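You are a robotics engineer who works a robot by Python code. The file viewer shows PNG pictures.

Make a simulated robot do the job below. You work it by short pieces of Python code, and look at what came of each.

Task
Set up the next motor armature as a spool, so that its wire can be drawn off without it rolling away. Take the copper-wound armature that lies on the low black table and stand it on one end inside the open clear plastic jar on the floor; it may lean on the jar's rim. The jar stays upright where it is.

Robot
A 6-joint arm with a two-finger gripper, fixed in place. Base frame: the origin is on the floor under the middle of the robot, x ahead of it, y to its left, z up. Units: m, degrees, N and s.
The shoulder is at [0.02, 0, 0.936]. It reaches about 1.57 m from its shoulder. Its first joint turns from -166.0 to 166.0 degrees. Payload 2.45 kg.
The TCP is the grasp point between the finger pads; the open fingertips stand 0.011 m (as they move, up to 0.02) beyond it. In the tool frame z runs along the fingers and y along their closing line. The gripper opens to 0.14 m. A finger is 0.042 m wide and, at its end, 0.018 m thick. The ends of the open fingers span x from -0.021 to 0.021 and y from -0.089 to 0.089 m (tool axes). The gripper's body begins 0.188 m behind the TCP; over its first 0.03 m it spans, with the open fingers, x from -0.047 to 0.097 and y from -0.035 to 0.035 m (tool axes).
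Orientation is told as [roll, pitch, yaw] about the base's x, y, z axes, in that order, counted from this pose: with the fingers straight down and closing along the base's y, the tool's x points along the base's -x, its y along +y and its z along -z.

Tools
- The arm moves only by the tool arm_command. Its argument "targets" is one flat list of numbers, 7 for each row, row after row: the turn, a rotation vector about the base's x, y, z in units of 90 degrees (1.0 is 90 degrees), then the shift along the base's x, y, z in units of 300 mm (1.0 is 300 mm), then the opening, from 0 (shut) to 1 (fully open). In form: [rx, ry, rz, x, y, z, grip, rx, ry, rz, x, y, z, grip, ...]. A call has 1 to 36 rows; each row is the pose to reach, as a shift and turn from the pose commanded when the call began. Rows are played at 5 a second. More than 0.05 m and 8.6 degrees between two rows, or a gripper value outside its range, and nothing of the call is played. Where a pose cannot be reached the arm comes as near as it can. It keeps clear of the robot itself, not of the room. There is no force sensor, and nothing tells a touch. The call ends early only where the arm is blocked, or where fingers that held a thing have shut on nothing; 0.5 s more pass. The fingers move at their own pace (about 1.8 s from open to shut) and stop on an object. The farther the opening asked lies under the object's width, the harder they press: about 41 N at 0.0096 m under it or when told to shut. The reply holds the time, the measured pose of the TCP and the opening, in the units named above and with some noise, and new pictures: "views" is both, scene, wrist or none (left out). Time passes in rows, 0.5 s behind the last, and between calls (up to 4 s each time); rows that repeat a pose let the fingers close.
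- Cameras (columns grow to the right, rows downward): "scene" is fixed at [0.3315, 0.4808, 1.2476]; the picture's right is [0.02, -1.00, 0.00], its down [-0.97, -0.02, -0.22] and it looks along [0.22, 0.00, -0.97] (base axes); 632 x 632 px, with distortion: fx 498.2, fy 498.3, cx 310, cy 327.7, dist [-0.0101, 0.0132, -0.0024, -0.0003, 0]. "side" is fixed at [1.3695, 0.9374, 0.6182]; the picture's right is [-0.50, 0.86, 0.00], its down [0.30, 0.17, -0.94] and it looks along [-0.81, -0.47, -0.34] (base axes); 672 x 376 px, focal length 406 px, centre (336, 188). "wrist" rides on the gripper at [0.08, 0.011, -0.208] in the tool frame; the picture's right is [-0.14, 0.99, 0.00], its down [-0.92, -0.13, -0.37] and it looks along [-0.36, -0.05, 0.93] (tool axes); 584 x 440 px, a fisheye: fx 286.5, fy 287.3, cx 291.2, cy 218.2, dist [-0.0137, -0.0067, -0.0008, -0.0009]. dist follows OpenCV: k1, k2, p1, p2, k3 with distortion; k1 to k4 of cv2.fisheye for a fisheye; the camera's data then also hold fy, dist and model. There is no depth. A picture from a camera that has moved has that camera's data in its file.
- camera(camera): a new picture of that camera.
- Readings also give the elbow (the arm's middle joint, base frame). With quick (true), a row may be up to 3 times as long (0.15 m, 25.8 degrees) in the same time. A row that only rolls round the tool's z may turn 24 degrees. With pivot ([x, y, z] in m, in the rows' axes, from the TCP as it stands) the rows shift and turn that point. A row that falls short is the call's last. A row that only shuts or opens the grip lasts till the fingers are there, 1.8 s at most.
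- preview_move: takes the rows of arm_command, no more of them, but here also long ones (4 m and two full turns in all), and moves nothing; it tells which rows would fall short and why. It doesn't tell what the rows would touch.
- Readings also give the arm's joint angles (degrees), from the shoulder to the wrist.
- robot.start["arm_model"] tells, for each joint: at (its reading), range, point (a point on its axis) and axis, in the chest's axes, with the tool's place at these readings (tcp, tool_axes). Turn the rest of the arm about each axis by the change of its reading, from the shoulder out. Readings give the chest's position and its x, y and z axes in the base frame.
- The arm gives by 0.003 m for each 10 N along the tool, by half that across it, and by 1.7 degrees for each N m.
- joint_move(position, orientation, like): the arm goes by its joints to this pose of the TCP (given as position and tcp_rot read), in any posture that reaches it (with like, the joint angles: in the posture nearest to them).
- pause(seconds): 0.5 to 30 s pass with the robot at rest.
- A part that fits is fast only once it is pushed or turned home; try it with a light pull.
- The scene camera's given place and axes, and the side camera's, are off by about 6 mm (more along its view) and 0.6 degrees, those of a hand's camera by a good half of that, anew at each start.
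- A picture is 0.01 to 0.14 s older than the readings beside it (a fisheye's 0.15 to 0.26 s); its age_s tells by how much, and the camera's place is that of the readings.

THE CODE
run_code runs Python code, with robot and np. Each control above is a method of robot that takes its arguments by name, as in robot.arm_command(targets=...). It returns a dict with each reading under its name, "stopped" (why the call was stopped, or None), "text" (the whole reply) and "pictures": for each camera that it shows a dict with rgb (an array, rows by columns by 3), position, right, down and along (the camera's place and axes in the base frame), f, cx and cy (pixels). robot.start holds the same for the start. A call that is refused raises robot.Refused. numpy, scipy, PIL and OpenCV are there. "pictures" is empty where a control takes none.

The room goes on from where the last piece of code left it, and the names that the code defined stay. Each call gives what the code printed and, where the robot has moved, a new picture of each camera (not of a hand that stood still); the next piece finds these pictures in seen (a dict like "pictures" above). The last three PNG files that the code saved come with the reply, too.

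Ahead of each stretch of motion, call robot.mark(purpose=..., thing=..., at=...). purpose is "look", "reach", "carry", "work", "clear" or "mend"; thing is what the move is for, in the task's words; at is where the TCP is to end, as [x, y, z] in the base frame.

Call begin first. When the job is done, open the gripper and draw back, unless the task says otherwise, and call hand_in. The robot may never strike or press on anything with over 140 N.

Request:
begin()

```text
The code runs in /workdir/runs/start0.
time: 0.0
position: [0.8085, 0.1172, 0.5615]
tcp_rot: [0.0, 0.1, 0.0]
finger_gap: 0.14
joint angles: [-8.5, 47.5, 0.0, 110.7, 0.0, 21.8, 8.5]
elbow: [0.5625, 0.0806, 1.3746]
chest position: [0.0003, 0.0001, 0.9357]
chest axes: [[1.0, -0.0002, -0.0001], [0.0002, 1.0, 0.0], [0.0001, 0.0, 1.0]]
at 0 s; pictures: scene, wrist, side
```

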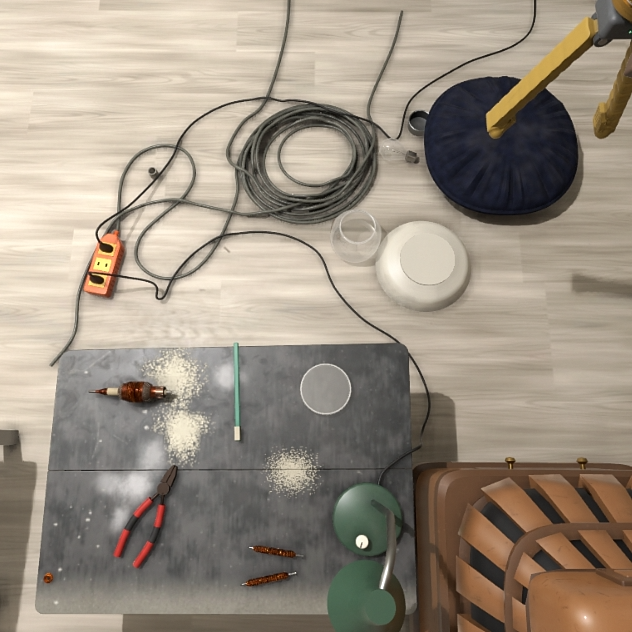

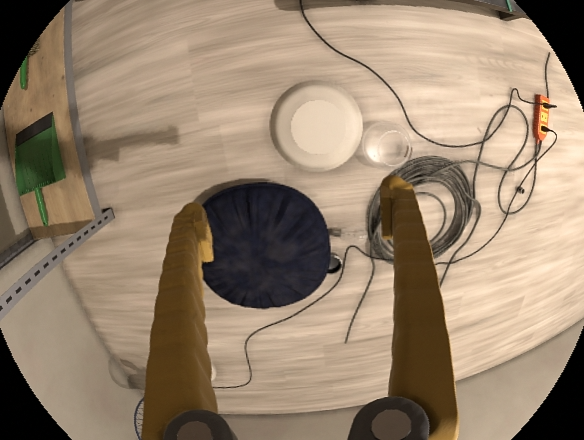

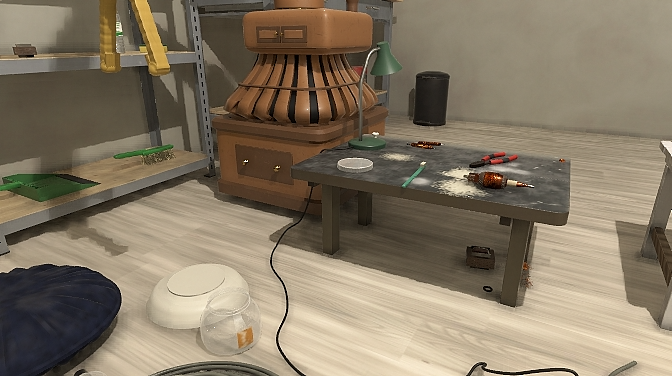

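```python
import cv2, json
from PIL import Image
S=robot.start
print({k:(v if k not in('pictures',) else None) for k,v in S.items()})
P=S['pictures']
for k,v in P.items():
    print(k,{a:b for a,b in v.items() if a!='rgb'})
def crop(img,x0,y0,x1,y1,s,name):
    c=cv2.resize(img[y0:y1,x0:x1],None,fx=s,fy=s,interpolation=cv2.INTER_CUBIC)
    Image.fromarray(c).save(name)
crop(P['scene']['rgb'],75,355,195,430,8,'a.png')
crop(P['side']['rgb'],445,150,555,210,9,'b.png')
crop(P['scene']['rgb'],315,190,405,280,9,'c.png')
```

```text
{'stopped': None, 'text': 'time: 0.0\nposition: [0.8085, 0.1172, 0.5615]\ntcp_rot: [0.0, 0.1, 0.0]\nfinger_gap: 0.14\njoint angles: [-8.5, 47.5, 0.0, 110.7, 0.0, 21.8, 8.5]\nelbow: [0.5625, 0.0806, 1.3746]\nchest position: [0.0003, 0.0001, 0.9357]\nchest axes: [[1.0, -0.0002, -0.0001], [0.0002, 1.0, 0.0], [0.0001, 0.0, 1.0]]', 'time': 0.0, 'position': [0.8085, 0.1172, 0.5615], 'tcp_rot': [0.0, 0.1, 0.0], 'finger_gap': 0.14, 'joint angles': [-8.5, 47.5, 0.0, 110.7, 0.0, 21.8, 8.5], 'elbow': [0.5625, 0.0806, 1.3746], 'chest position': [0.0003, 0.0001, 0.9357], 'chest axes': [[1.0, -0.0002, -0.0001], [0.0002, 1.0, 0.0], [0.0001, 0.0, 1.0]], 'pictures': None, 'arm_model': {'at': [-8.47, 47.53, 0.0, 110.7, 0.0, 21.76, 8.48], 'range': [[-164.0, 164.0], [-84.0, 118.0], [0.0, 0.0], [2.0, 147.0], [-164.0, 164.0], [-115.0, 115.0], [-172.0, 172.0]], 'point': [[0.0199, 0.0, -0.2169], [0.0199, 0.0, 0.0003], [0.1731, 0.0228, 0.1421], [0.5626, 0.0808, 0.4375], [0.6714, 0.097, 0.2919], [0.8086, 0.1174, -0.0554], [0.8086, 0.1174, -0.1254]], 'axis': [[0.0001, 0.0, -1.0], [-0.1473, 0.9891, 0.0], [0.0, 0.0, 0.0], [-0.1473, 0.9891, 0.0], [0.3669, 0.0547, -0.9286], [-0.1473, 0.9891, 0.0], [0.0002, 0.0, -1.0]], 'slides': [False, False, False, False, False, False, False],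 'tcp': [0.8087, 0.1174, -0.3754], 'tool_axes': [[-1.0, 0.0001, -0.0002], [0.0001, 1.0, 0.0], [0.0002, 0.0, -1.0]]}}
scene {'position': array([0.3315, 0.4808, 1.2476]), 'right': array([ 0.0173, -0.9999,  0.    ]), 'down': array([-0.9743, -0.0168, -0.2248]), 'along': array([ 0.2248,  0.0039, -0.9744]), 'f': 498.2, 'cx': 310.0, 'cy': 327.7, 'fy': 498.3, 'dist': array([-0.0101,  0.0132, -0.0024, -0.0003,  0.    ]), 'model': 'radial', 'age_s': 0.049}
wrist {'position': array([0.7291, 0.1282, 0.7691]), 'right': array([1.385e-01, 9.904e-01, 3.000e-04]), 'down': array([ 0.9205, -0.1289,  0.369 ]), 'along': array([ 0.3655, -0.0507, -0.9294]), 'f': 286.5, 'cx': 291.2, 'cy': 218.2, 'fy': 287.3, 'dist': array([-0.0137, -0.0067, -0.0008, -0.0009]), 'model': 'fisheye', 'age_s': 0.221}
side {'position': array([1.3695, 0.9374, 0.6182]), 'right': array([-0.5046,  0.8634,  0.    ]), 'down': array([ 0.2964,  0.1732, -0.9392]), 'along': array([-0.8109, -0.4739, -0.3433]), 'f': 406.2, 'cx': 336.0, 'cy': 188.0, 'age_s': 0.051}
at 0 s; pictures: a.png, b.png, c.png
```

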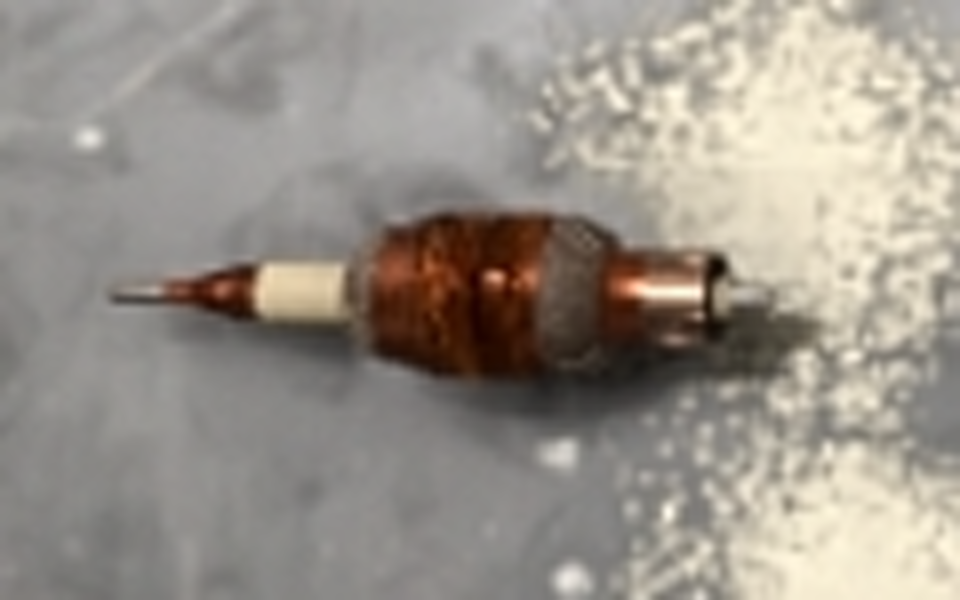

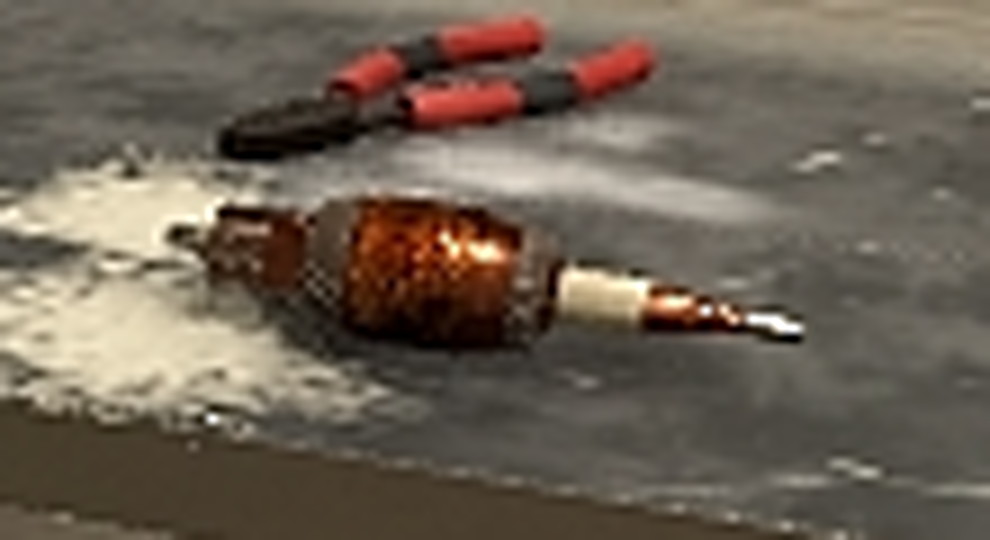

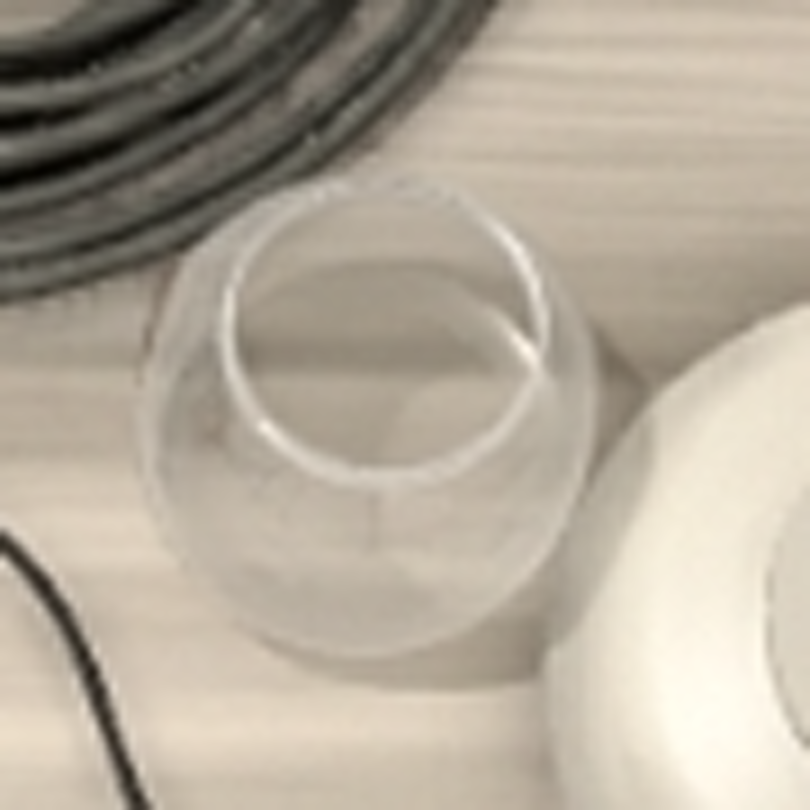

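```python
crop(P['side']['rgb'],185,270,280,365,9,'a.png')
crop(P['wrist']['rgb'],345,105,430,185,10,'b.png')
crop(P['side']['rgb'],280,110,600,320,4,'c.png')
```

```text
at 0 s; pictures: a.png, b.png, c.png
```

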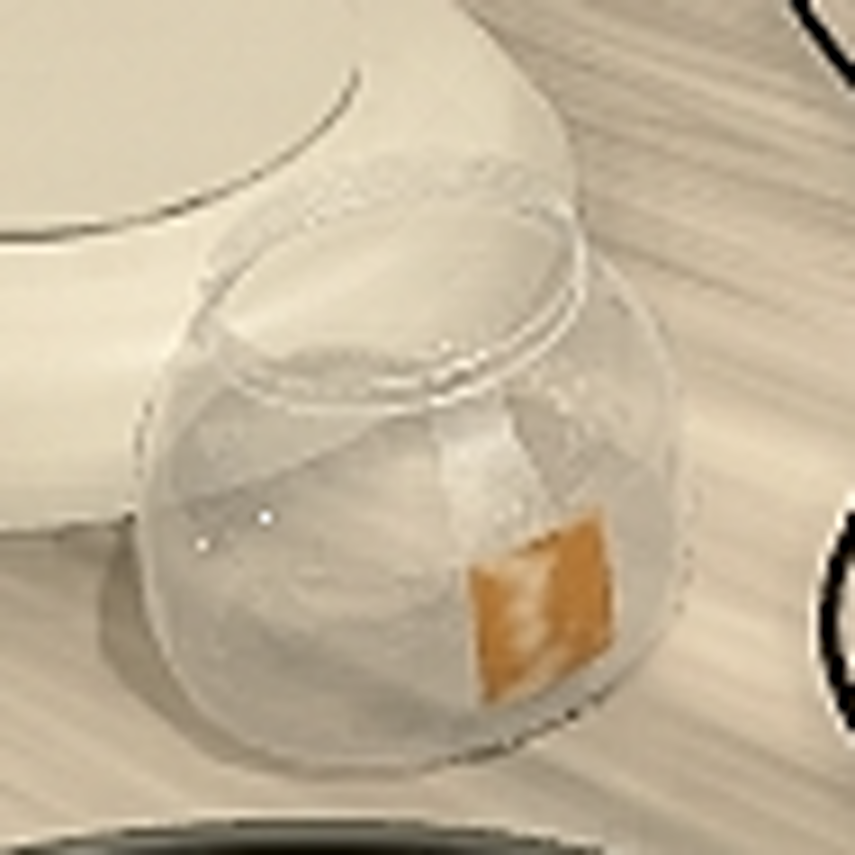

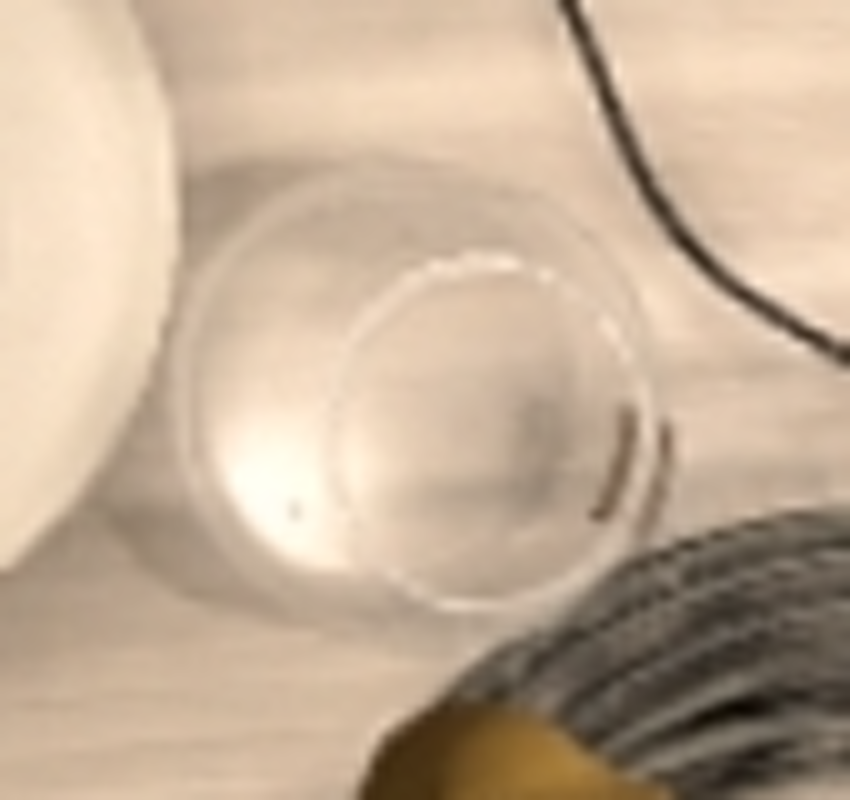

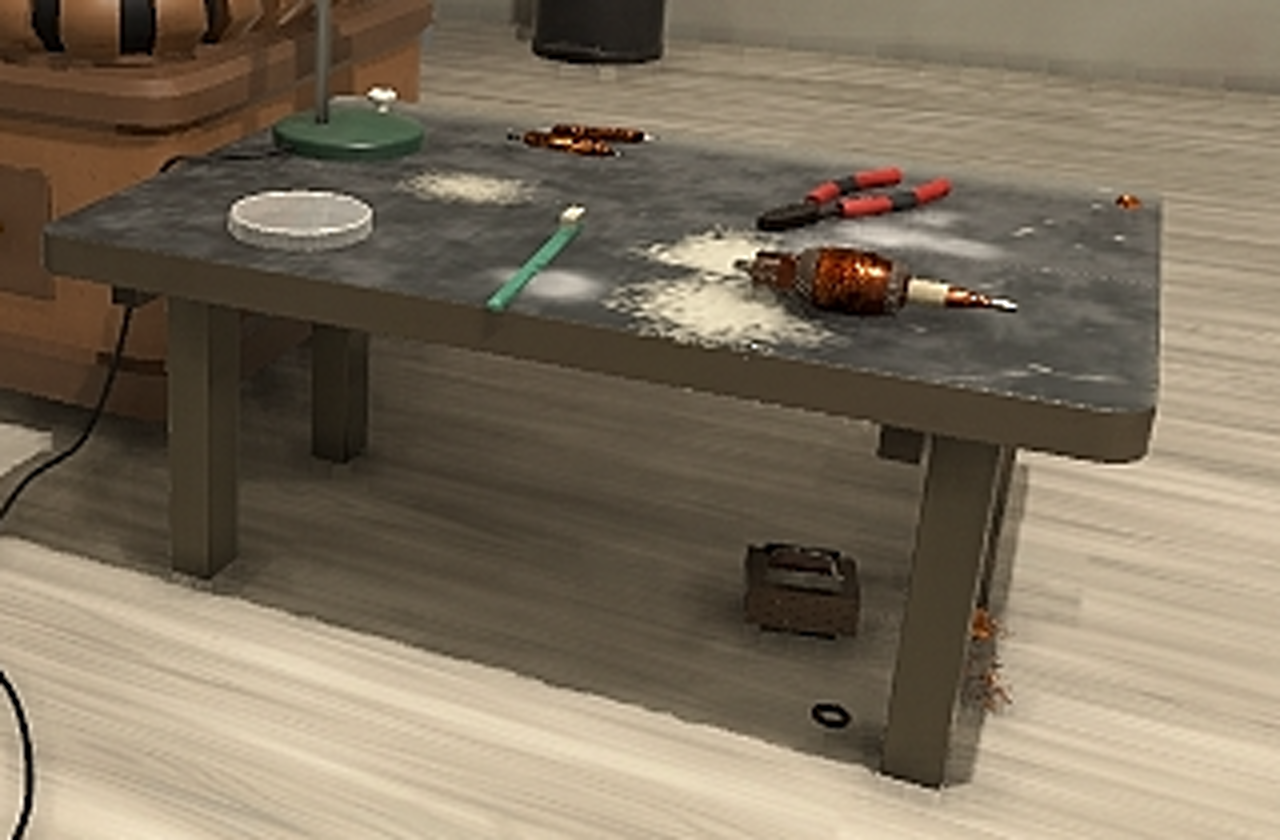

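```python
from scipy.optimize import least_squares
from scipy.spatial.transform import Rotation as Rot
def Kof(c): return np.array([[c['f'],0,c['cx']],[0,c.get('fy',c['f']),c['cy']],[0,0,1.]])
def Rof(c): return np.array([c['right'],c['down'],c['along']]).T
def ray(c,uv):
    p=np.array(uv,float).reshape(1,1,2)
    if c.get('model')=='fisheye': n=cv2.fisheye.undistortPoints(p,Kof(c),np.array(c['dist']))[0,0]
    else: n=cv2.undistortPoints(p,Kof(c),np.array(c.get('dist',np.zeros(5))))[0,0]
    d=Rof(c)@np.array([n[0],n[1],1.]); return np.array(c['position']),d/np.linalg.norm(d)
def proj(c,X):
    X=np.atleast_2d(np.array(X,float)); q=(X-np.array(c['position']))@Rof(c)
    if c.get('model')=='fisheye': u=cv2.fisheye.projectPoints(q.reshape(-1,1,3),np.zeros(3),np.zeros(3),Kof(c),np.array(c['dist']))[0]
    else: u=cv2.projectPoints(q,np.zeros(3),np.zeros(3),Kof(c),np.array(c.get('dist',np.zeros(5))))[0]
    return u.reshape(-1,2)
def tri(*obs):
    A=np.zeros((3,3));b=np.zeros(3);rs=[ray(c,uv) for c,uv in obs]
    for o,d in rs:
        M=np.eye(3)-np.outer(d,d);A+=M;b+=M@o
    X=np.linalg.solve(A,b)
    return X,[float(np.linalg.norm(np.cross(X-o,d))) for o,d in rs]
def onz(c,uv,z):
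    o,d=ray(c,uv);return o+d*(z-o[2])/d[2]
def px(x0,y0,s,X,Y): return (x0+(X+.5)/s-.5,y0+(Y+.5)/s-.5)
np.set_printoptions(precision=4,suppress=True)
sc,sd,wr=P['scene'],P['side'],P['wrist']
A=lambda X,Y:px(75,355,8,X,Y); B=lambda X,Y:px(445,150,9,X,Y)
for n,a,b in [('tip',A(108,294),B(803,329)),('white end tipside',A(255,292),B(645,307)),('white end body',A(348,293),B(560,293)),('comm end',A(718,297),B(215,243)),('short tip',A(768,297),B(168,236)),('body mid',A(460,294),B(430,272))]:
    print(n,*tri((sc,a),(sd,b)))
C=lambda X,Y:px(280,110,4,X,Y)
print('lid',*tri((sc,(325.5,388.5)),(sd,C(301,212))))
print('brush end',*tri((sc,(236,343)),(sd,C(495,305))))
print('brush head',*tri((sc,(237,433)),(sd,C(573,213))))
print('small coil',*tri((sc,(48,578)),(sd,C(1128,201))))
print('switch',*tri((sc,(362,541)),(sd,C(382,94))))
print('rim',*tri((sc,px(315,190,9,385,330)),(sd,px(185,270,9,395,270)),(wr,px(345,105,10,492,435))))
print('rim',*tri((sc,px(315,190,9,385,330)),(sd,px(185,270,9,395,270))))
print('rim',*tri((sc,px(315,190,9,385,330)),(wr,px(345,105,10,492,435))))
```

```text
tip [0.4176 0.8925 0.3151] [0.004324668047471492, 0.004324668047471063]
white end tipside [0.419  0.8573 0.3151] [0.005170643722005358, 0.005170643722005173]
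white end body [0.4191 0.8366 0.315 ] [0.004344017335198985, 0.004344017335198777]
comm end [0.4201 0.7509 0.3138] [0.003945425083743694, 0.003945425083743569]
short tip [0.4205 0.739  0.3138] [0.00418330488964455, 0.004183304889644246]
body mid [0.4199 0.8075 0.3162] [0.006716262559072729, 0.006716262559072337]
lid [0.4324 0.4513 0.3056] [0.002153480607315624, 0.002153480607315619]
brush end [0.5186 0.6254 0.2975] [0.002682060299814712, 0.0026820602998147156]
brush head [0.3471 0.6132 0.3077] [0.002950715034842574, 0.002950715034842642]
small coil [0.0911 0.933  0.2997] [0.0031905145799979943, 0.0031905145799980997]
switch [0.1674 0.3862 0.3291] [0.0020522489777620363, 0.0020522489777621126]
rim [0.8518 0.3693 0.0965] [0.006310878296719414, 0.0006938054144511251, 0.006574730777814772]
rim [0.856  0.3727 0.1001] [0.00026045819486126935, 0.0002604581948611955]
rim [0.8509 0.3693 0.0986] [0.00641342879162978, 0.006413428791629624]
at 0 s; pictures: none, as the robot has not moved
```

```python
def avg(cam,n=8):
    ims=[];
    for i in range(n):
        r=robot.camera(camera=cam); c=r['pictures'][cam]; ims.append(c['rgb'].astype(np.float32))
    c=dict(c); c['rgb']=np.clip(np.mean(ims,0)+.5,0,255).astype(np.uint8); return c
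sc0,sd0,wr0=avg('scene',4),avg('side',4),avg('wrist',4)
crop(sc0['rgb'],470,0,632,150,6,'a.png')
crop(sd0['rgb'],85,0,190,90,9,'b.png')
crop(wr0['rgb'],130,160,480,440,3,'c.png')
```

```text
at 0 s; pictures: a.png, b.png, c.png
```

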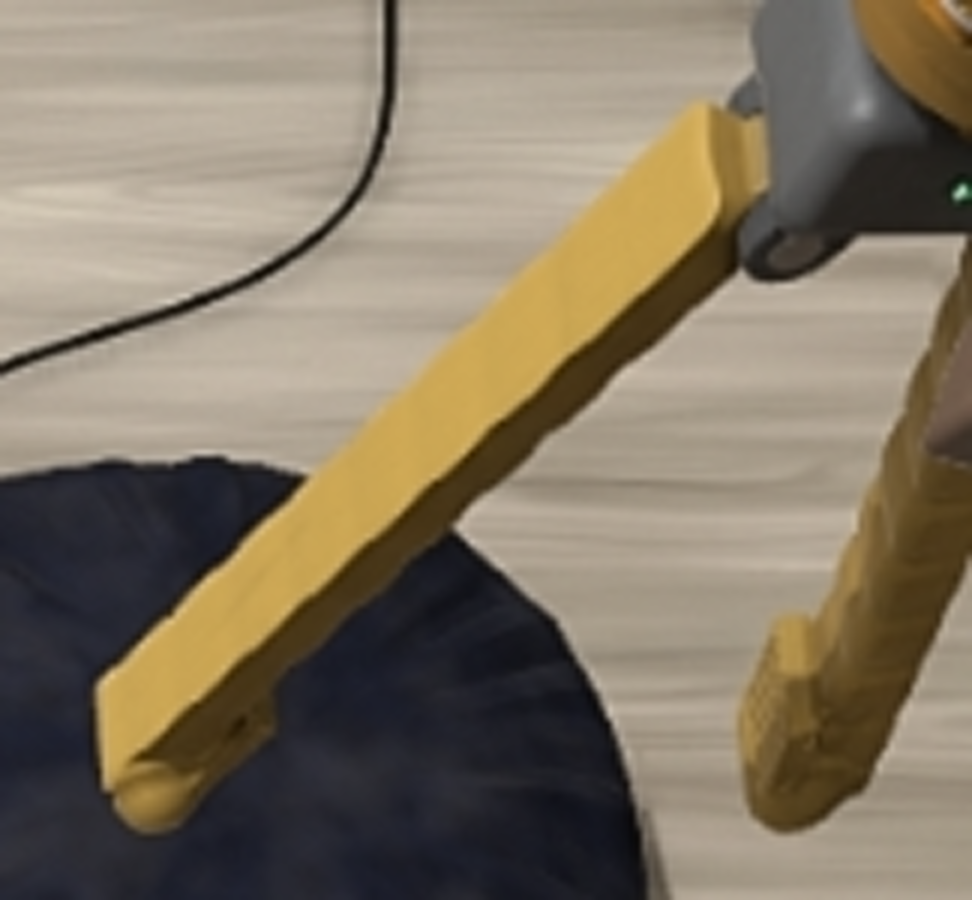

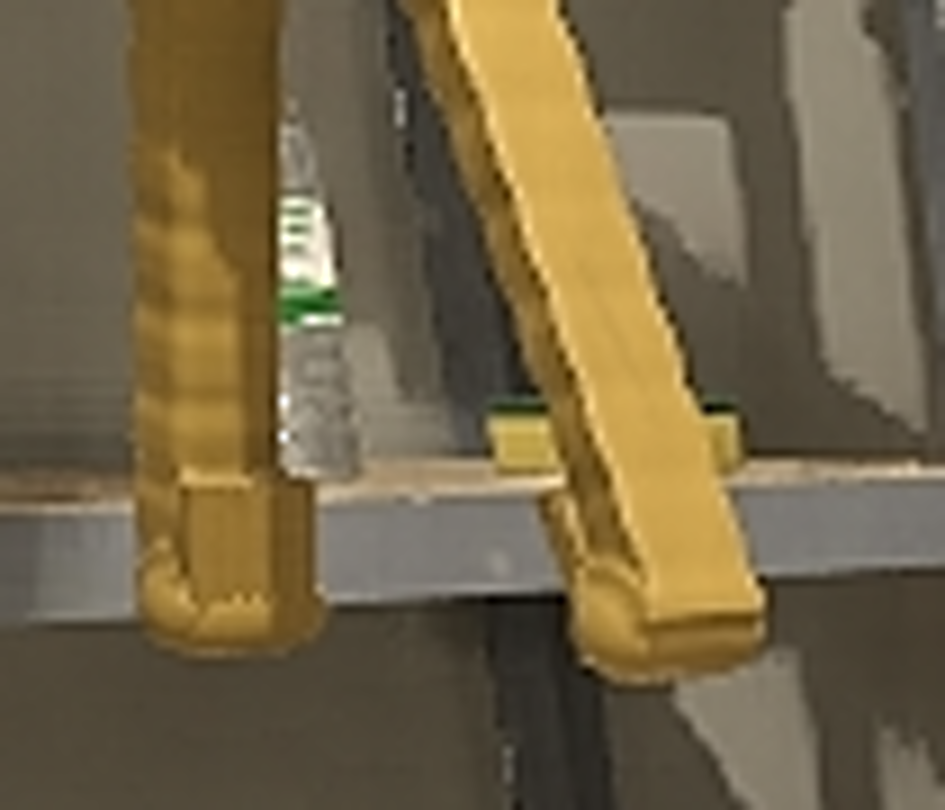

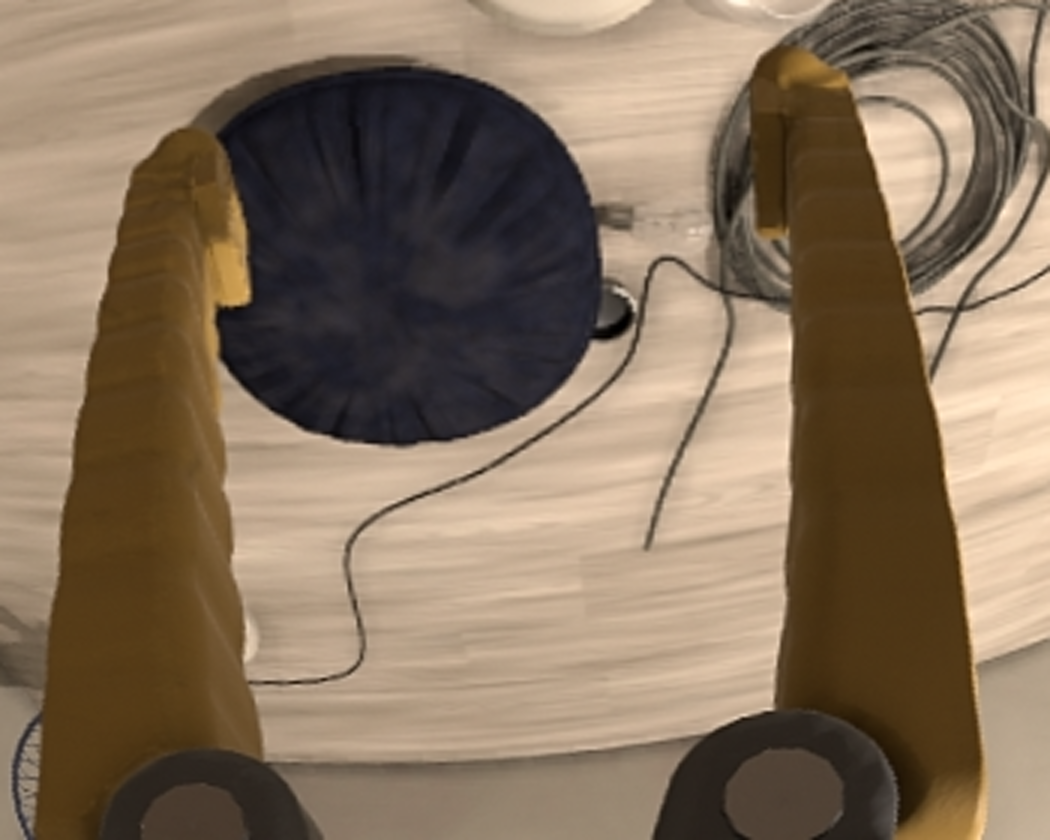

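```python
def ony(c,uv,y):
    o,d=ray(c,uv);return o+d*(y-o[1])/d[1]
def onx(c,uv,x):
    o,d=ray(c,uv);return o+d*(x-o[0])/d[0]
D=lambda X,Y:px(85,0,9,X,Y)
p0=np.array(S['position'])
for n,uv,y in [('pad tl',D(188,485),.056),('pad tr',D(275,482),.056),('pad bl',D(188,605),.048),('pad br',D(272,603),.048),('tip',D(230,655),.038)]:
    print(n,ony(sd,uv,y)-p0)
# rim circle fit
rim_sc=[px(315,190,9,*q) for q in [(228,330),(265,428),(385,478),(480,445),(543,330),(508,238),(390,183),(275,222)]]
rim_sd=[px(185,270,9,*q) for q in [(205,305),(260,372),(340,387),(440,375),(540,318),(582,245),(540,180),(440,155),(320,178),(235,235)]]
rim_wr=[px(345,105,10,*q) for q in [(335,440),(385,305),(490,260),(610,325),(652,440),(600,560),(480,608),(390,570)]]
def fitrim(obs,x0=(.853,.37,.1,.043)):
    def f(v):
        return [np.linalg.norm(onz(c,u,v[2])[:2]-v[:2])-v[3] for c,us in obs for u in us]
    r=least_squares(f,x0);return r.x,np.std(r.fun)
print(fitrim([(sc,rim_sc),(sd,rim_sd)]));print(fitrim([(sc,rim_sc),(sd,rim_sd),(wr,rim_wr)]))
for n,q in [('tip',(108,294)),('body start',(350,293)),('cyl start',(440,293)),('cyl end',(570,293)),('comm start',(615,297)),('comm end',(722,297)),('short tip',(768,297)),('comm e1',(670,250)),('comm e2',(670,346)),('body e1',(490,212)),('body e2',(490,377))]:
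    print(n,onz(sc,A(*q),.315))
print('table corner',tri((sc,(406,345)),(sd,C(46,230))), tri((sc,(60,351)),(sd,C(1150,410))))

R0=np.diag([-1.,1,-1])
cmd=dict(p=np.array([0.8087,0.1174,0.561]),R=R0.copy(),g=1.0)
def Rtool(tilt,yaw=90): # tilt about base x: + points fingers toward +y
    return Rot.from_euler('x',tilt,degrees=True).as_matrix()@Rot.from_euler('z',yaw,degrees=True).as_matrix()@R0
def rows_of(poses):
    out=[]
    for p,R,g in poses:
        rv=Rot.from_matrix(R@cmd['R'].T).as_rotvec(degrees=True)/90
        out+= list(rv)+list((p-cmd['p'])/.3)+[float(np.clip(g,0,1))]
    return [float(x) for x in out]
Rg=Rtool(30); print(Rg)
pg=np.array([.421,.763,.323])
print(robot.preview_move(targets=rows_of([(pg-.08*Rg[:,2],Rg,.45),(pg,Rg,.45),(pg+[0,0,.1],Rg,0),(np.array([.853,.35,.28]),Rtool(-45),0),(np.array([.853,.35,.135]),Rtool(-45),0)]))['text'])
```

```text
pad tl [ 0.0236 -0.0612  0.0289]
pad tr [ 0.0019 -0.0612  0.029 ]
pad bl [ 0.0242 -0.0692  0.0015]
pad br [ 0.0031 -0.0692  0.0009]
tip [ 0.01   -0.0792 -0.0113]
(array([0.8561, 0.373 , 0.1012, 0.044 ]), np.float64(0.0009367061022355397))
(array([0.8521, 0.3694, 0.0976, 0.0439]), np.float64(0.00382777985524549))
tip [0.417  0.8972 0.315 ]
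body start [0.4183 0.8406 0.315 ]
cyl start [0.4187 0.8196 0.315 ]
cyl end [0.4193 0.7892 0.315 ]
comm start [0.4186 0.7786 0.315 ]
comm end [0.4191 0.7536 0.315 ]
short tip [0.4193 0.7428 0.315 ]
comm e1 [0.4298 0.7667 0.315 ]
comm e2 [0.4075 0.7648 0.315 ]
body e1 [0.4379 0.8097 0.315 ]
body e2 [0.3995 0.8061 0.315 ]
table corner (array([0.5195, 0.2978, 0.2928]), [0.0013877540064774234, 0.0013877540064772924]) (array([0.4956, 0.9636, 0.2975]), [0.004343203655980701, 0.004343203655980534])
[[-0.    -1.     0.   ]
 [-0.866  0.     0.5  ]
 [-0.5    0.    -0.866]]
would fall short: row 1, 2 (row 1: joint 6 at its end (1 is at the shoulder); short by 0.073 m and 10.0 degrees; another posture of the arm reaches the last pose)
at 0 s; pictures: scene, wrist, side
```

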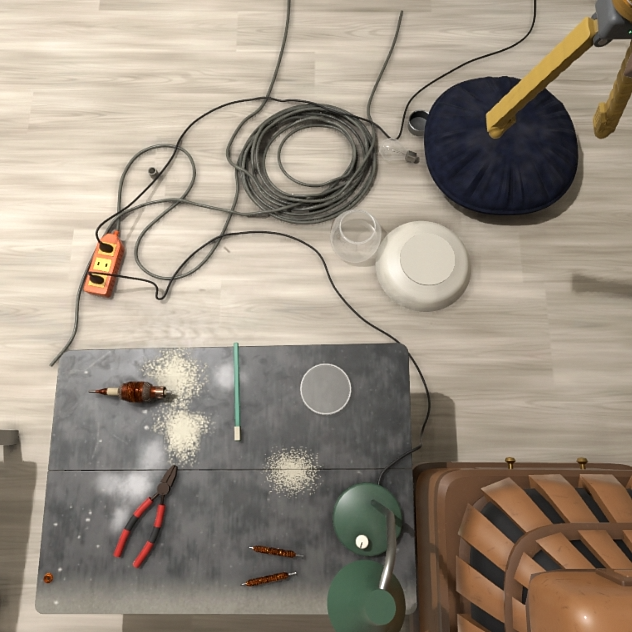

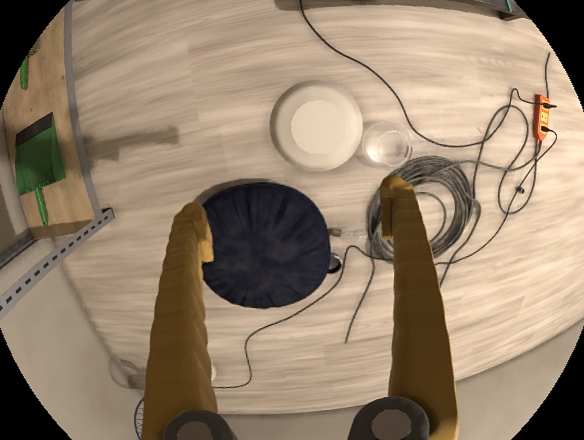

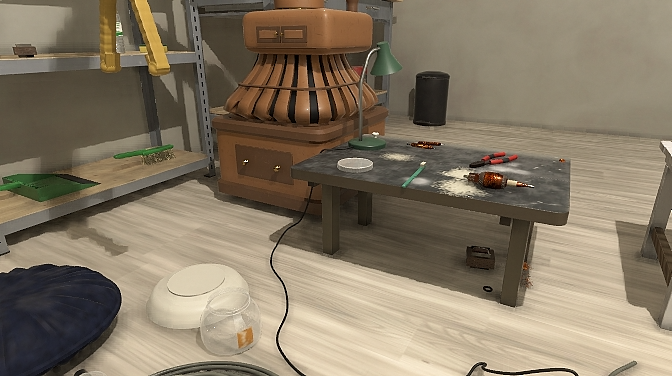

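```python
AM=S['arm_model']; chest=np.array([0,0,0.936])
at=np.array(AM['at']);pts=np.array(AM['point']);axs=np.array(AM['axis']);rng=np.array(AM['range'])
J=[0,1,3,4,5,6]
def fk(q,allp=False):
    R=np.eye(3);t=np.zeros(3);PP=[]
    for i in range(7):
        PP.append(R@pts[i]+t+chest)
        if i==2: continue
        a=axs[i]/np.linalg.norm(axs[i]);Ri=Rot.from_rotvec(a*np.radians(q[i]-at[i])).as_matrix()
        t=t+R@(pts[i]-Ri@pts[i]);R=R@Ri
    p=R@np.array(AM['tcp'])+t+chest;Rt=R@np.array(AM['tool_axes']).T
    return (p,Rt,np.array(PP)) if allp else (p,Rt)
def ik(p,R,q0):
    def f(v):
        q=np.zeros(7);q[J]=v;pp,RR=fk(q)
        return np.r_[(pp-p)*3,Rot.from_matrix(RR@R.T).as_rotvec()]
    r=least_squares(f,np.array(q0,float)[J]);q=np.zeros(7);q[J]=r.x;return q,r.cost
for th in (10,20,25,30,35,40,45):
    Rg=Rtool(th)
    for p in (pg-.08*Rg[:,2],pg,pg+[0,0,.08]):
        q,c=ik(p,Rg,[-55,60,0,110,0,-20,-30]);print(th,q.round(1),round(c,8),fk(q,True)[2][[3,5]].round(2).tolist())
for th in (-35,-45,-55):
    q,c=ik(np.array([.853,.35,.135]),Rtool(th),[-35,70,0,70,60,50,-30]);print(th,q.round(1),round(c,8),fk(q,True)[2][[3,5]].round(2).tolist())
    q,c=ik(np.array([.853,.35,.135]),Rtool(th),[-35,70,0,70,-60,50,-30]);print(th,q.round(1),round(c,8))
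```

```text
10 [-60.   60.2   0.  106.9  49.8   6.5 -79.3] 0.0 [[0.34, 0.55, 1.24], [0.42, 0.69, 0.72]]
10 [-60.4  66.7   0.  102.4  66.    5.4 -95.1] 0.0 [[0.35, 0.58, 1.17], [0.42, 0.71, 0.64]]
10 [-60.4  60.4   0.  105.5  42.5   7.3 -71.5] 0.0 [[0.33, 0.55, 1.24], [0.42, 0.71, 0.72]]
20 [-57.4  60.5   0.  113.  -46.  -14.9  14. ] 0.0 [[0.36, 0.53, 1.24], [0.42, 0.63, 0.7]]
20 [-58.5  67.    0.  107.2 -42.6 -15.3  11.6] 0.0 [[0.37, 0.57, 1.17], [0.42, 0.65, 0.62]]
20 [-58.5  60.5   0.  110.5 -51.9 -13.1  21.2] 0.0 [[0.35, 0.54, 1.24], [0.42, 0.65, 0.7]]
25 [-56.   61.2   0.  115.5 -38.6 -22.3   5. ] 0.0 [[0.38, 0.53, 1.23], [0.42, 0.59, 0.69]]
25 [-57.4  67.5   0.  109.2 -36.9 -22.3   4.7] 0.0 [[0.38, 0.56, 1.16], [0.42, 0.63, 0.61]]
25 [-57.4  61.    0.  112.6 -42.1 -19.9  10.3] 0.0 [[0.36, 0.54, 1.23], [0.42, 0.63, 0.69]]
30 [-54.5  62.3   0.  117.6 -35.6 -29.9   0.2] 0.0 [[0.39, 0.52, 1.22], [0.42, 0.56, 0.67]]
30 [-56.4  68.4   0.  110.8 -34.4 -29.3   0.9] 0.0 [[0.39, 0.56, 1.15], [0.42, 0.6, 0.6]]
30 [-56.4  61.7   0.  114.4 -37.8 -26.9   4.7] 0.0 [[0.37, 0.53, 1.23], [0.42, 0.6, 0.68]]
35 [-53.1  63.8   0.  119.3 -34.5 -37.5  -3. ] 0.0 [[0.41, 0.52, 1.2], [0.42, 0.53, 0.65]]
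35 [-55.3  69.5   0.  112.1 -33.4 -36.4  -1.6] 0.0 [[0.4, 0.55, 1.14], [0.42, 0.58, 0.59]]
35 [-55.3  62.8   0.  116.  -35.8 -34.    1.3] 0.0 [[0.39, 0.53, 1.21], [0.42, 0.58, 0.67]]
40 [-51.6  65.6   0.  120.6 -34.4 -45.   -5.5] 0.0 [[0.43, 0.52, 1.18], [0.42, 0.51, 0.63]]
40 [-54.3  70.9   0.  113.1 -33.2 -43.3  -3.4] 0.0 [[0.42, 0.55, 1.12], [0.42, 0.56, 0.57]]
40 [-54.3  64.1   0.  117.2 -34.9 -41.   -1.1] 0.0 [[0.4, 0.53, 1.2], [0.42, 0.56, 0.65]]
45 [-50.1  67.8   0.  121.4 -34.9 -52.3  -7.4] 0.0 [[0.45, 0.51, 1.16], [0.42, 0.48, 0.61]]
45 [-53.2  72.5   0.  113.8 -33.5 -50.1  -4.9] 0.0 [[0.43, 0.55, 1.1], [0.42, 0.54, 0.55]]
45 [-53.2  65.6   0.  118.1 -34.7 -48.   -3. ] 0.0 [[0.41, 0.53, 1.18], [0.42, 0.54, 0.63]]
-35 [-32.6  91.8   0.   61.4 -36.8  53.7 -28.1] 0.0 [[0.61, 0.38, 0.87], [0.85, 0.53, 0.4]]
-35 [-32.6  91.8   0.   61.4 -36.8  53.7 -28.1] 0.0
-45 [-34.7  96.5   0.   52.7 -39.4  66.3 -27.4] 0.0 [[0.59, 0.39, 0.81], [0.85, 0.58, 0.36]]
-45 [-34.7  96.5   0.   52.7 -39.4  66.3 -27.4] 0.0
-55 [-36.3 102.7   0.   41.4 -42.1  79.6 -28.7] 0.0 [[0.56, 0.4, 0.74], [0.85, 0.61, 0.32]]
-55 [-36.3 102.7   0.   41.4 -42.1  79.6 -28.7] 0.0
at 0 s; pictures: none, as the robot has not moved
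```

```python
def Rrpy(r): return Rot.from_euler('xyz',r,degrees=True).as_matrix()@R0
def rpy(R): return Rot.from_matrix(R@R0.T).as_euler('xyz',degrees=True)
Rg=Rrpy([0,-20,91]); pg=np.array([.419,.763,.322])
pre=pg-.07*Rg[:,2]
qpre,c=ik(pre,Rg,[-57,60,0,113,-46,-15,14]);print(qpre,c)
for s in np.linspace(0,1,6): print(fk(at+(qpre-at)*s)[0])
robot.mark(purpose='reach',thing='copper-wound armature',at=pg.tolist())
r=robot.joint_move(position=pre.tolist(),orientation=[0,-20,91],like=qpre.tolist())
print(r['text'])
cmd.update(p=pre.copy(),R=Rg.copy())
```

```text
[-57.483   61.3614   0.     112.2198 -46.6736 -15.0568  13.7823] 1.4902953890181398e-25
[0.8087 0.1174 0.5606]
[0.799  0.2436 0.5222]
[0.7606 0.3808 0.486 ]
[0.6855 0.5188 0.4514]
[0.5707 0.6434 0.4184]
[0.4194 0.7391 0.3878]
time: 5.1
position: [0.4201, 0.739, 0.3879]
tcp_rot: [0.0, -19.8, 91.0]
finger_gap: 0.14
joint angles: [-57.6, 61.4, 0.0, 112.1, -47.0, -14.7, 14.2]
elbow: [0.3635, 0.5373, 1.227]
chest position: [0.0003, 0.0003, 0.9357]
chest axes: [[1.0, -0.0002, -0.0001], [0.0002, 1.0, -0.0002], [0.0001, 0.0002, 1.0]]
at 5 s; pictures: scene, wrist, side
```

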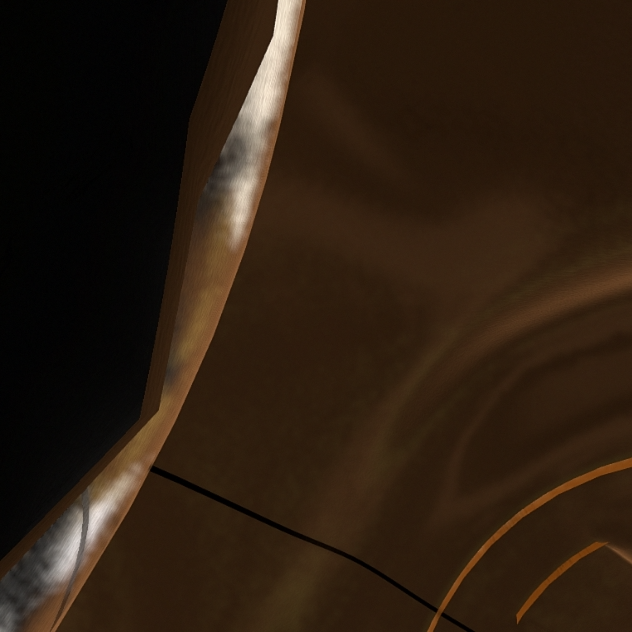

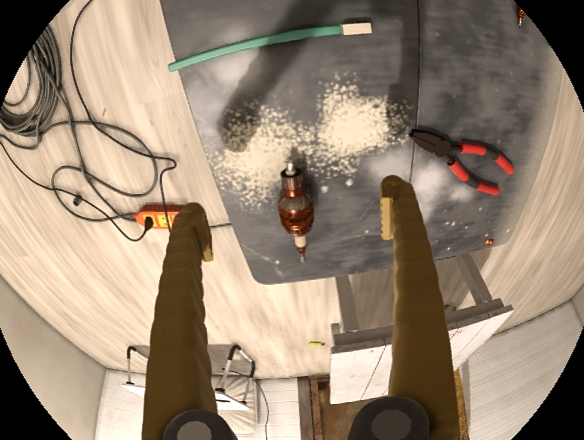

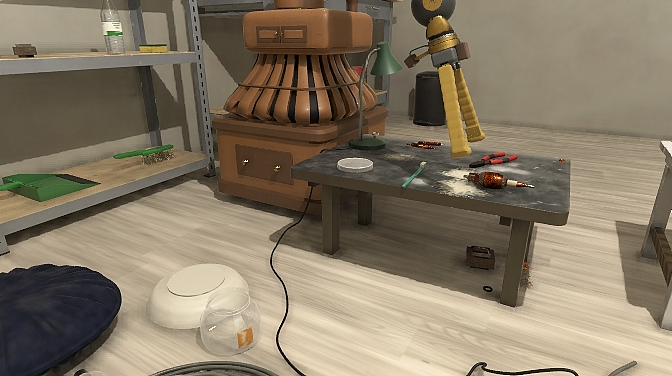

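```python
def avg(cam,n=4):
    ims=[];cs=[];rs=[]
    for i in range(n):
        r=robot.camera(camera=cam); c=r['pictures'][cam]; ims.append(c['rgb'].astype(np.float32));cs.append(c);rs.append(r)
    c=dict(c); c['rgb']=np.clip(np.mean(ims,0)+.5,0,255).astype(np.uint8)
    for k in ('position','right','down','along'): c[k]=np.mean([x[k] for x in cs],0)
    if 'position' in rs[0]:
        c['tcp']=np.mean([x['position'] for x in rs],0);c['rot']=np.mean([x['tcp_rot'] for x in rs],0)
    return c
wr1,sd1=avg('wrist'),avg('side')
print({k:v for k,v in wr1.items() if k!='rgb'})
crop(wr1['rgb'],245,150,355,270,8,'a.png')
crop(sd1['rgb'],430,105,550,205,9,'b.png')
crop(wr1['rgb'],0,0,584,300,2.5,'c.png')
```

```text
{'position': array([0.4105, 0.5936, 0.5556]), 'right': array([-0.9928,  0.111 ,  0.0458]), 'down': array([0.1136, 0.744 , 0.6585]), 'along': array([ 0.0391,  0.659 , -0.7512]), 'f': 286.5, 'cx': 291.2, 'cy': 218.2, 'fy': 287.3, 'dist': array([-0.0137, -0.0067, -0.0008, -0.0009]), 'model': 'fisheye', 'age_s': 0.231}
at 5 s; pictures: a.png, b.png, c.png
```

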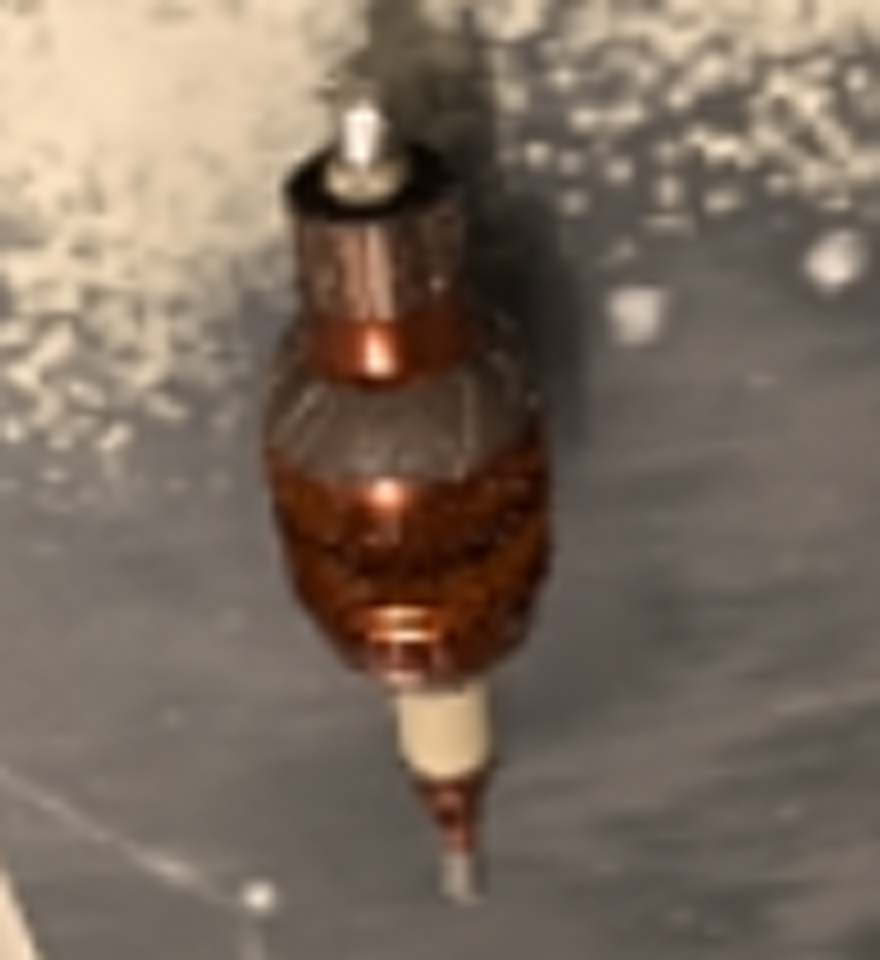

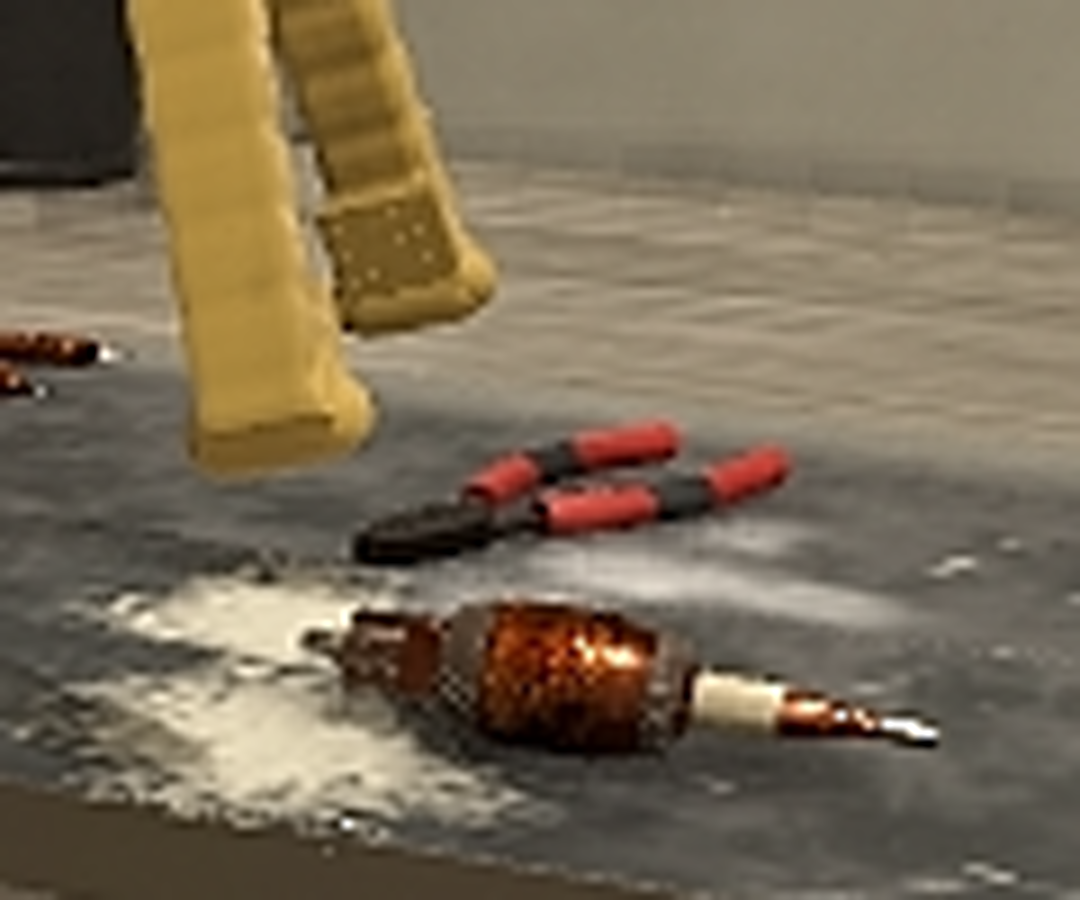

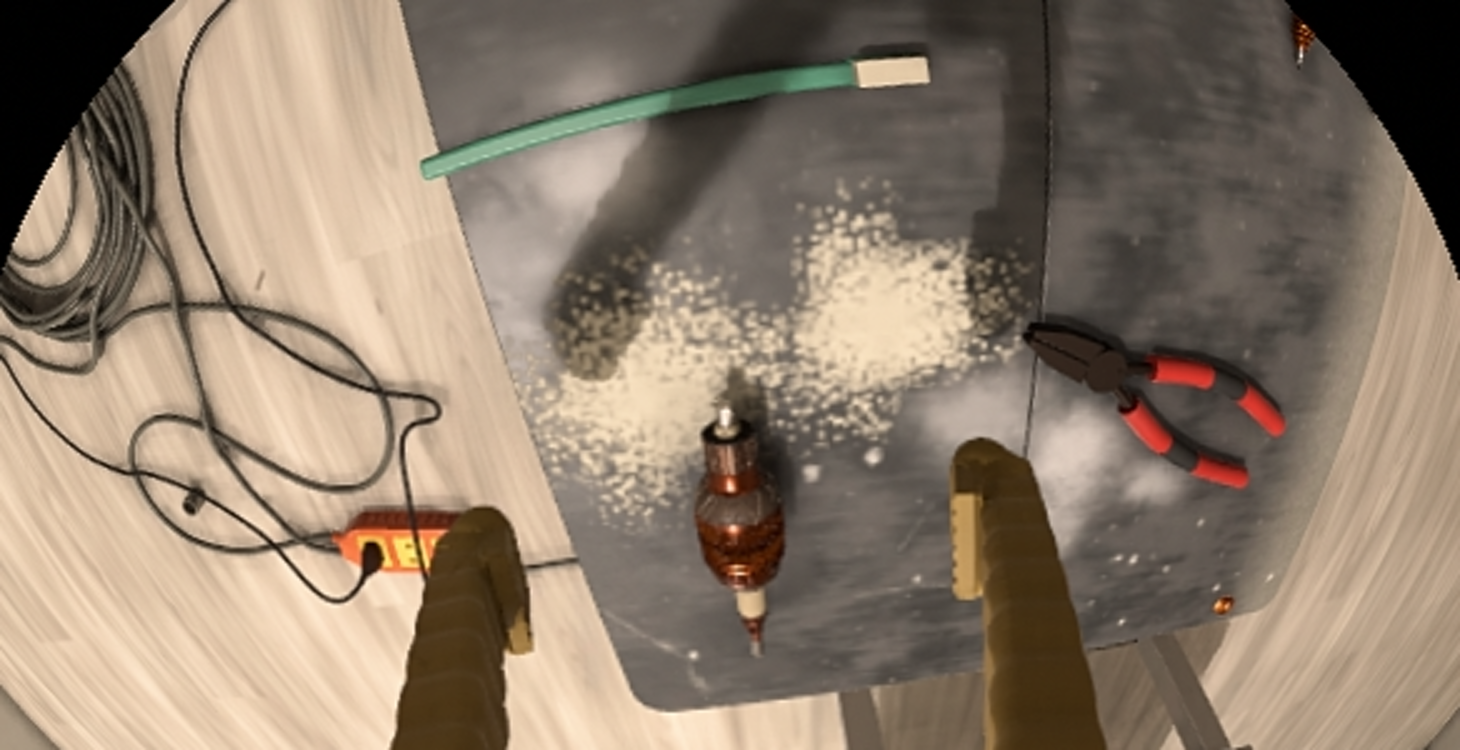

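```python
W=lambda X,Y:px(245,150,8,X,Y); W2=lambda X,Y:px(0,0,2.5,X,Y); E=lambda X,Y:px(430,105,9,X,Y)
F=lambda X,Y:px(470,0,6,X,Y); G=lambda X,Y:px(130,160,3,X,Y)
views={'sc':(sc0,'scene'),'sd':(sd0,'side'),'w0':(wr0,'wrist'),'w1':(wr1,'wrist')}
feat={
'tip':{'sc':A(108,294),'sd':E(938,736),'w1':W(463,895)},
'commend':{'sc':A(720,297),'sd':E(347,648),'w1':W(369,182)},
'short':{'sc':A(768,297),'sd':E(305,640),'w1':W(362,108)},
'spot1':{'sc':A(90,138),'w1':W(259,897),'sd':E(985,871)},
'spot2':{'sc':A(558,455),'w1':W(638,313)},
'spot3':{'sc':A(573,579),'w1':W(836,260)},
'brushend':{'sc':(236,343),'sd':C(495,305),'w1':W2(424,170)},
'brushhead':{'sc':(237,433),'sd':C(573,211),'w1':W2(893,72)},
'coil':{'sc':(48,578),'sd':C(1128,201),'w1':W2(1223,606)},
'pltip':{'sc':(174,466),'sd':E(360,548),'w1':W2(1028,333)},
'knob':{'sc':(153,173),'w0':(520,190),'w1':W2(193,501)},
'rim':{'sc':px(315,190,9,385,330),'sd':px(185,270,9,395,270),'w0':px(345,105,10,492,435)},
'cableend':{'sc':(401.5,11),'w0':G(647,549)},
'plate':{'sc':(427,259),'sd':(196,280),'w0':(316,126)},
'loop':{'sc':(162,298),'w1':W2(438,408),'w0':(513,89.5)},
}
T0=(np.array([0.8086,0.1173,0.5612]),Rrpy([0,.05,0]));T1=(np.array([0.4201,0.739,0.3879]),Rrpy([0,-19.8,91]))
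tw=lambda T,v:T[0]+T[1]@np.array(v)
known=[('sd',tw(T0,[0,-.079,.002]),D(232,613)),('sd',tw(T0,[0,.079,.002]),D(668,635)),
('sd',tw(T1,[0,-.079,.002]),E(281,429)),('sd',tw(T1,[0,.079,.002]),E(415,293)),
('sc',tw(T0,[.012,.079,.002]),F(155,795)),('sc',tw(T0,[.012,-.079,.002]),F(790,792)),
('w1',tw(T1,[.012,.079,.002]),W2(980,466)),('w1',tw(T1,[.012,-.079,.002]),W2(484,536))]
for v,X,uv in known: print(v,proj(views[v][0],X)[0]-uv)
def adj(c,d):
    c=dict(c);R=Rof(c);c['position']=np.array(c['position'])+R@d[:3]
    R=R@Rot.from_rotvec(d[3:]).as_matrix();c['right'],c['down'],c['along']=R.T;return c
CI={'scene':0,'side':1,'wrist':2}
def bundle():
    names=list(feat)
    X0=[tri(*[(views[v][0],uv) for v,uv in feat[n].items()])[0] for n in names]
    sig=np.r_[[.004,.004,.007],[.007]*3,[.004,.004,.007],[.007]*3,[.002,.002,.004],[.004]*3]
    def f(x):
        cs={v:adj(c,x[6*CI[k]:6*CI[k]+6]) for v,(c,k) in views.items()}
        res=[x[:18]/sig]
        for i,n in enumerate(names):
            for v,uv in feat[n].items(): res.append((proj(cs[v],x[18+3*i:21+3*i])[0]-uv)/.6)
        for v,X,uv in known: res.append((proj(cs[v],X)[0]-uv)/(2.0 if v[0]=='w' else 1.0))
        return np.concatenate(res)
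    r=least_squares(f,np.r_[np.zeros(18),np.ravel(X0)],loss='soft_l1',x_scale=.01)
    cov=np.linalg.inv(r.jac.T@r.jac);sdv=np.sqrt(np.diag(cov))
    print('rms',np.sqrt(np.mean(r.fun**2)));print(r.x[:18].reshape(3,6))
    for i,n in enumerate(names): print(n,r.x[18+3*i:21+3*i],sdv[18+3*i:21+3*i])
    return {k:r.x[6*i:6*i+6] for k,i in CI.items()},{n:r.x[18+3*i:21+3*i] for i,n in enumerate(names)}
DD,XX=bundle()
```

```text
sd [3.3355 0.1814]
sd [1.8056 0.3019]
sd [-0.0892  1.5948]
sd [0.1779 2.0329]
sc [2.733  6.3372]
sc [-1.2971  8.1889]
w1 [-4.447   2.8431]
w1 [-1.442   0.4667]
rms 0.6813178585129017
[[ 0.0044 -0.0001  0.0108 -0.0054  0.0005  0.0072]
 [-0.0008 -0.0005  0.0017 -0.0028  0.0033  0.0054]
 [-0.0004  0.0005 -0.0013 -0.0013 -0.0018  0.0033]]
tip [0.4179 0.8911 0.3083] [0.0015 0.0019 0.0018]
commend [0.418  0.7491 0.3087] [0.0012 0.0016 0.002 ]
short [0.4177 0.7379 0.309 ] [0.0012 0.0016 0.002 ]
spot1 [0.4556 0.9078 0.2895] [0.0015 0.0019 0.0018]
spot2 [0.3823 0.7903 0.2878] [0.0013 0.0026 0.0038]
spot3 [0.3532 0.7837 0.2894] [0.0014 0.0026 0.0038]
brushend [0.5158 0.6229 0.2932] [0.0012 0.0013 0.0018]
brushhead [0.3449 0.6119 0.3038] [0.0012 0.0013 0.0023]
coil [0.0914 0.934  0.2923] [0.0023 0.0024 0.0022]
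pltip [0.2846 0.7233 0.2952] [0.0015 0.0017 0.0023]
knob [1.0372 0.9115 0.009 ] [0.0044 0.0037 0.005 ]
rim [0.8485 0.3664 0.093 ] [0.0015 0.0015 0.0022]
cableend [ 1.5794  0.2183 -0.0039] [0.0123 0.0033 0.0115]
plate [0.781  0.1847 0.0453] [0.002  0.0021 0.0029]
loop [0.684  0.8666 0.009 ] [0.0028 0.0047 0.0067]
at 5 s; pictures: none, as the robot has not moved
```

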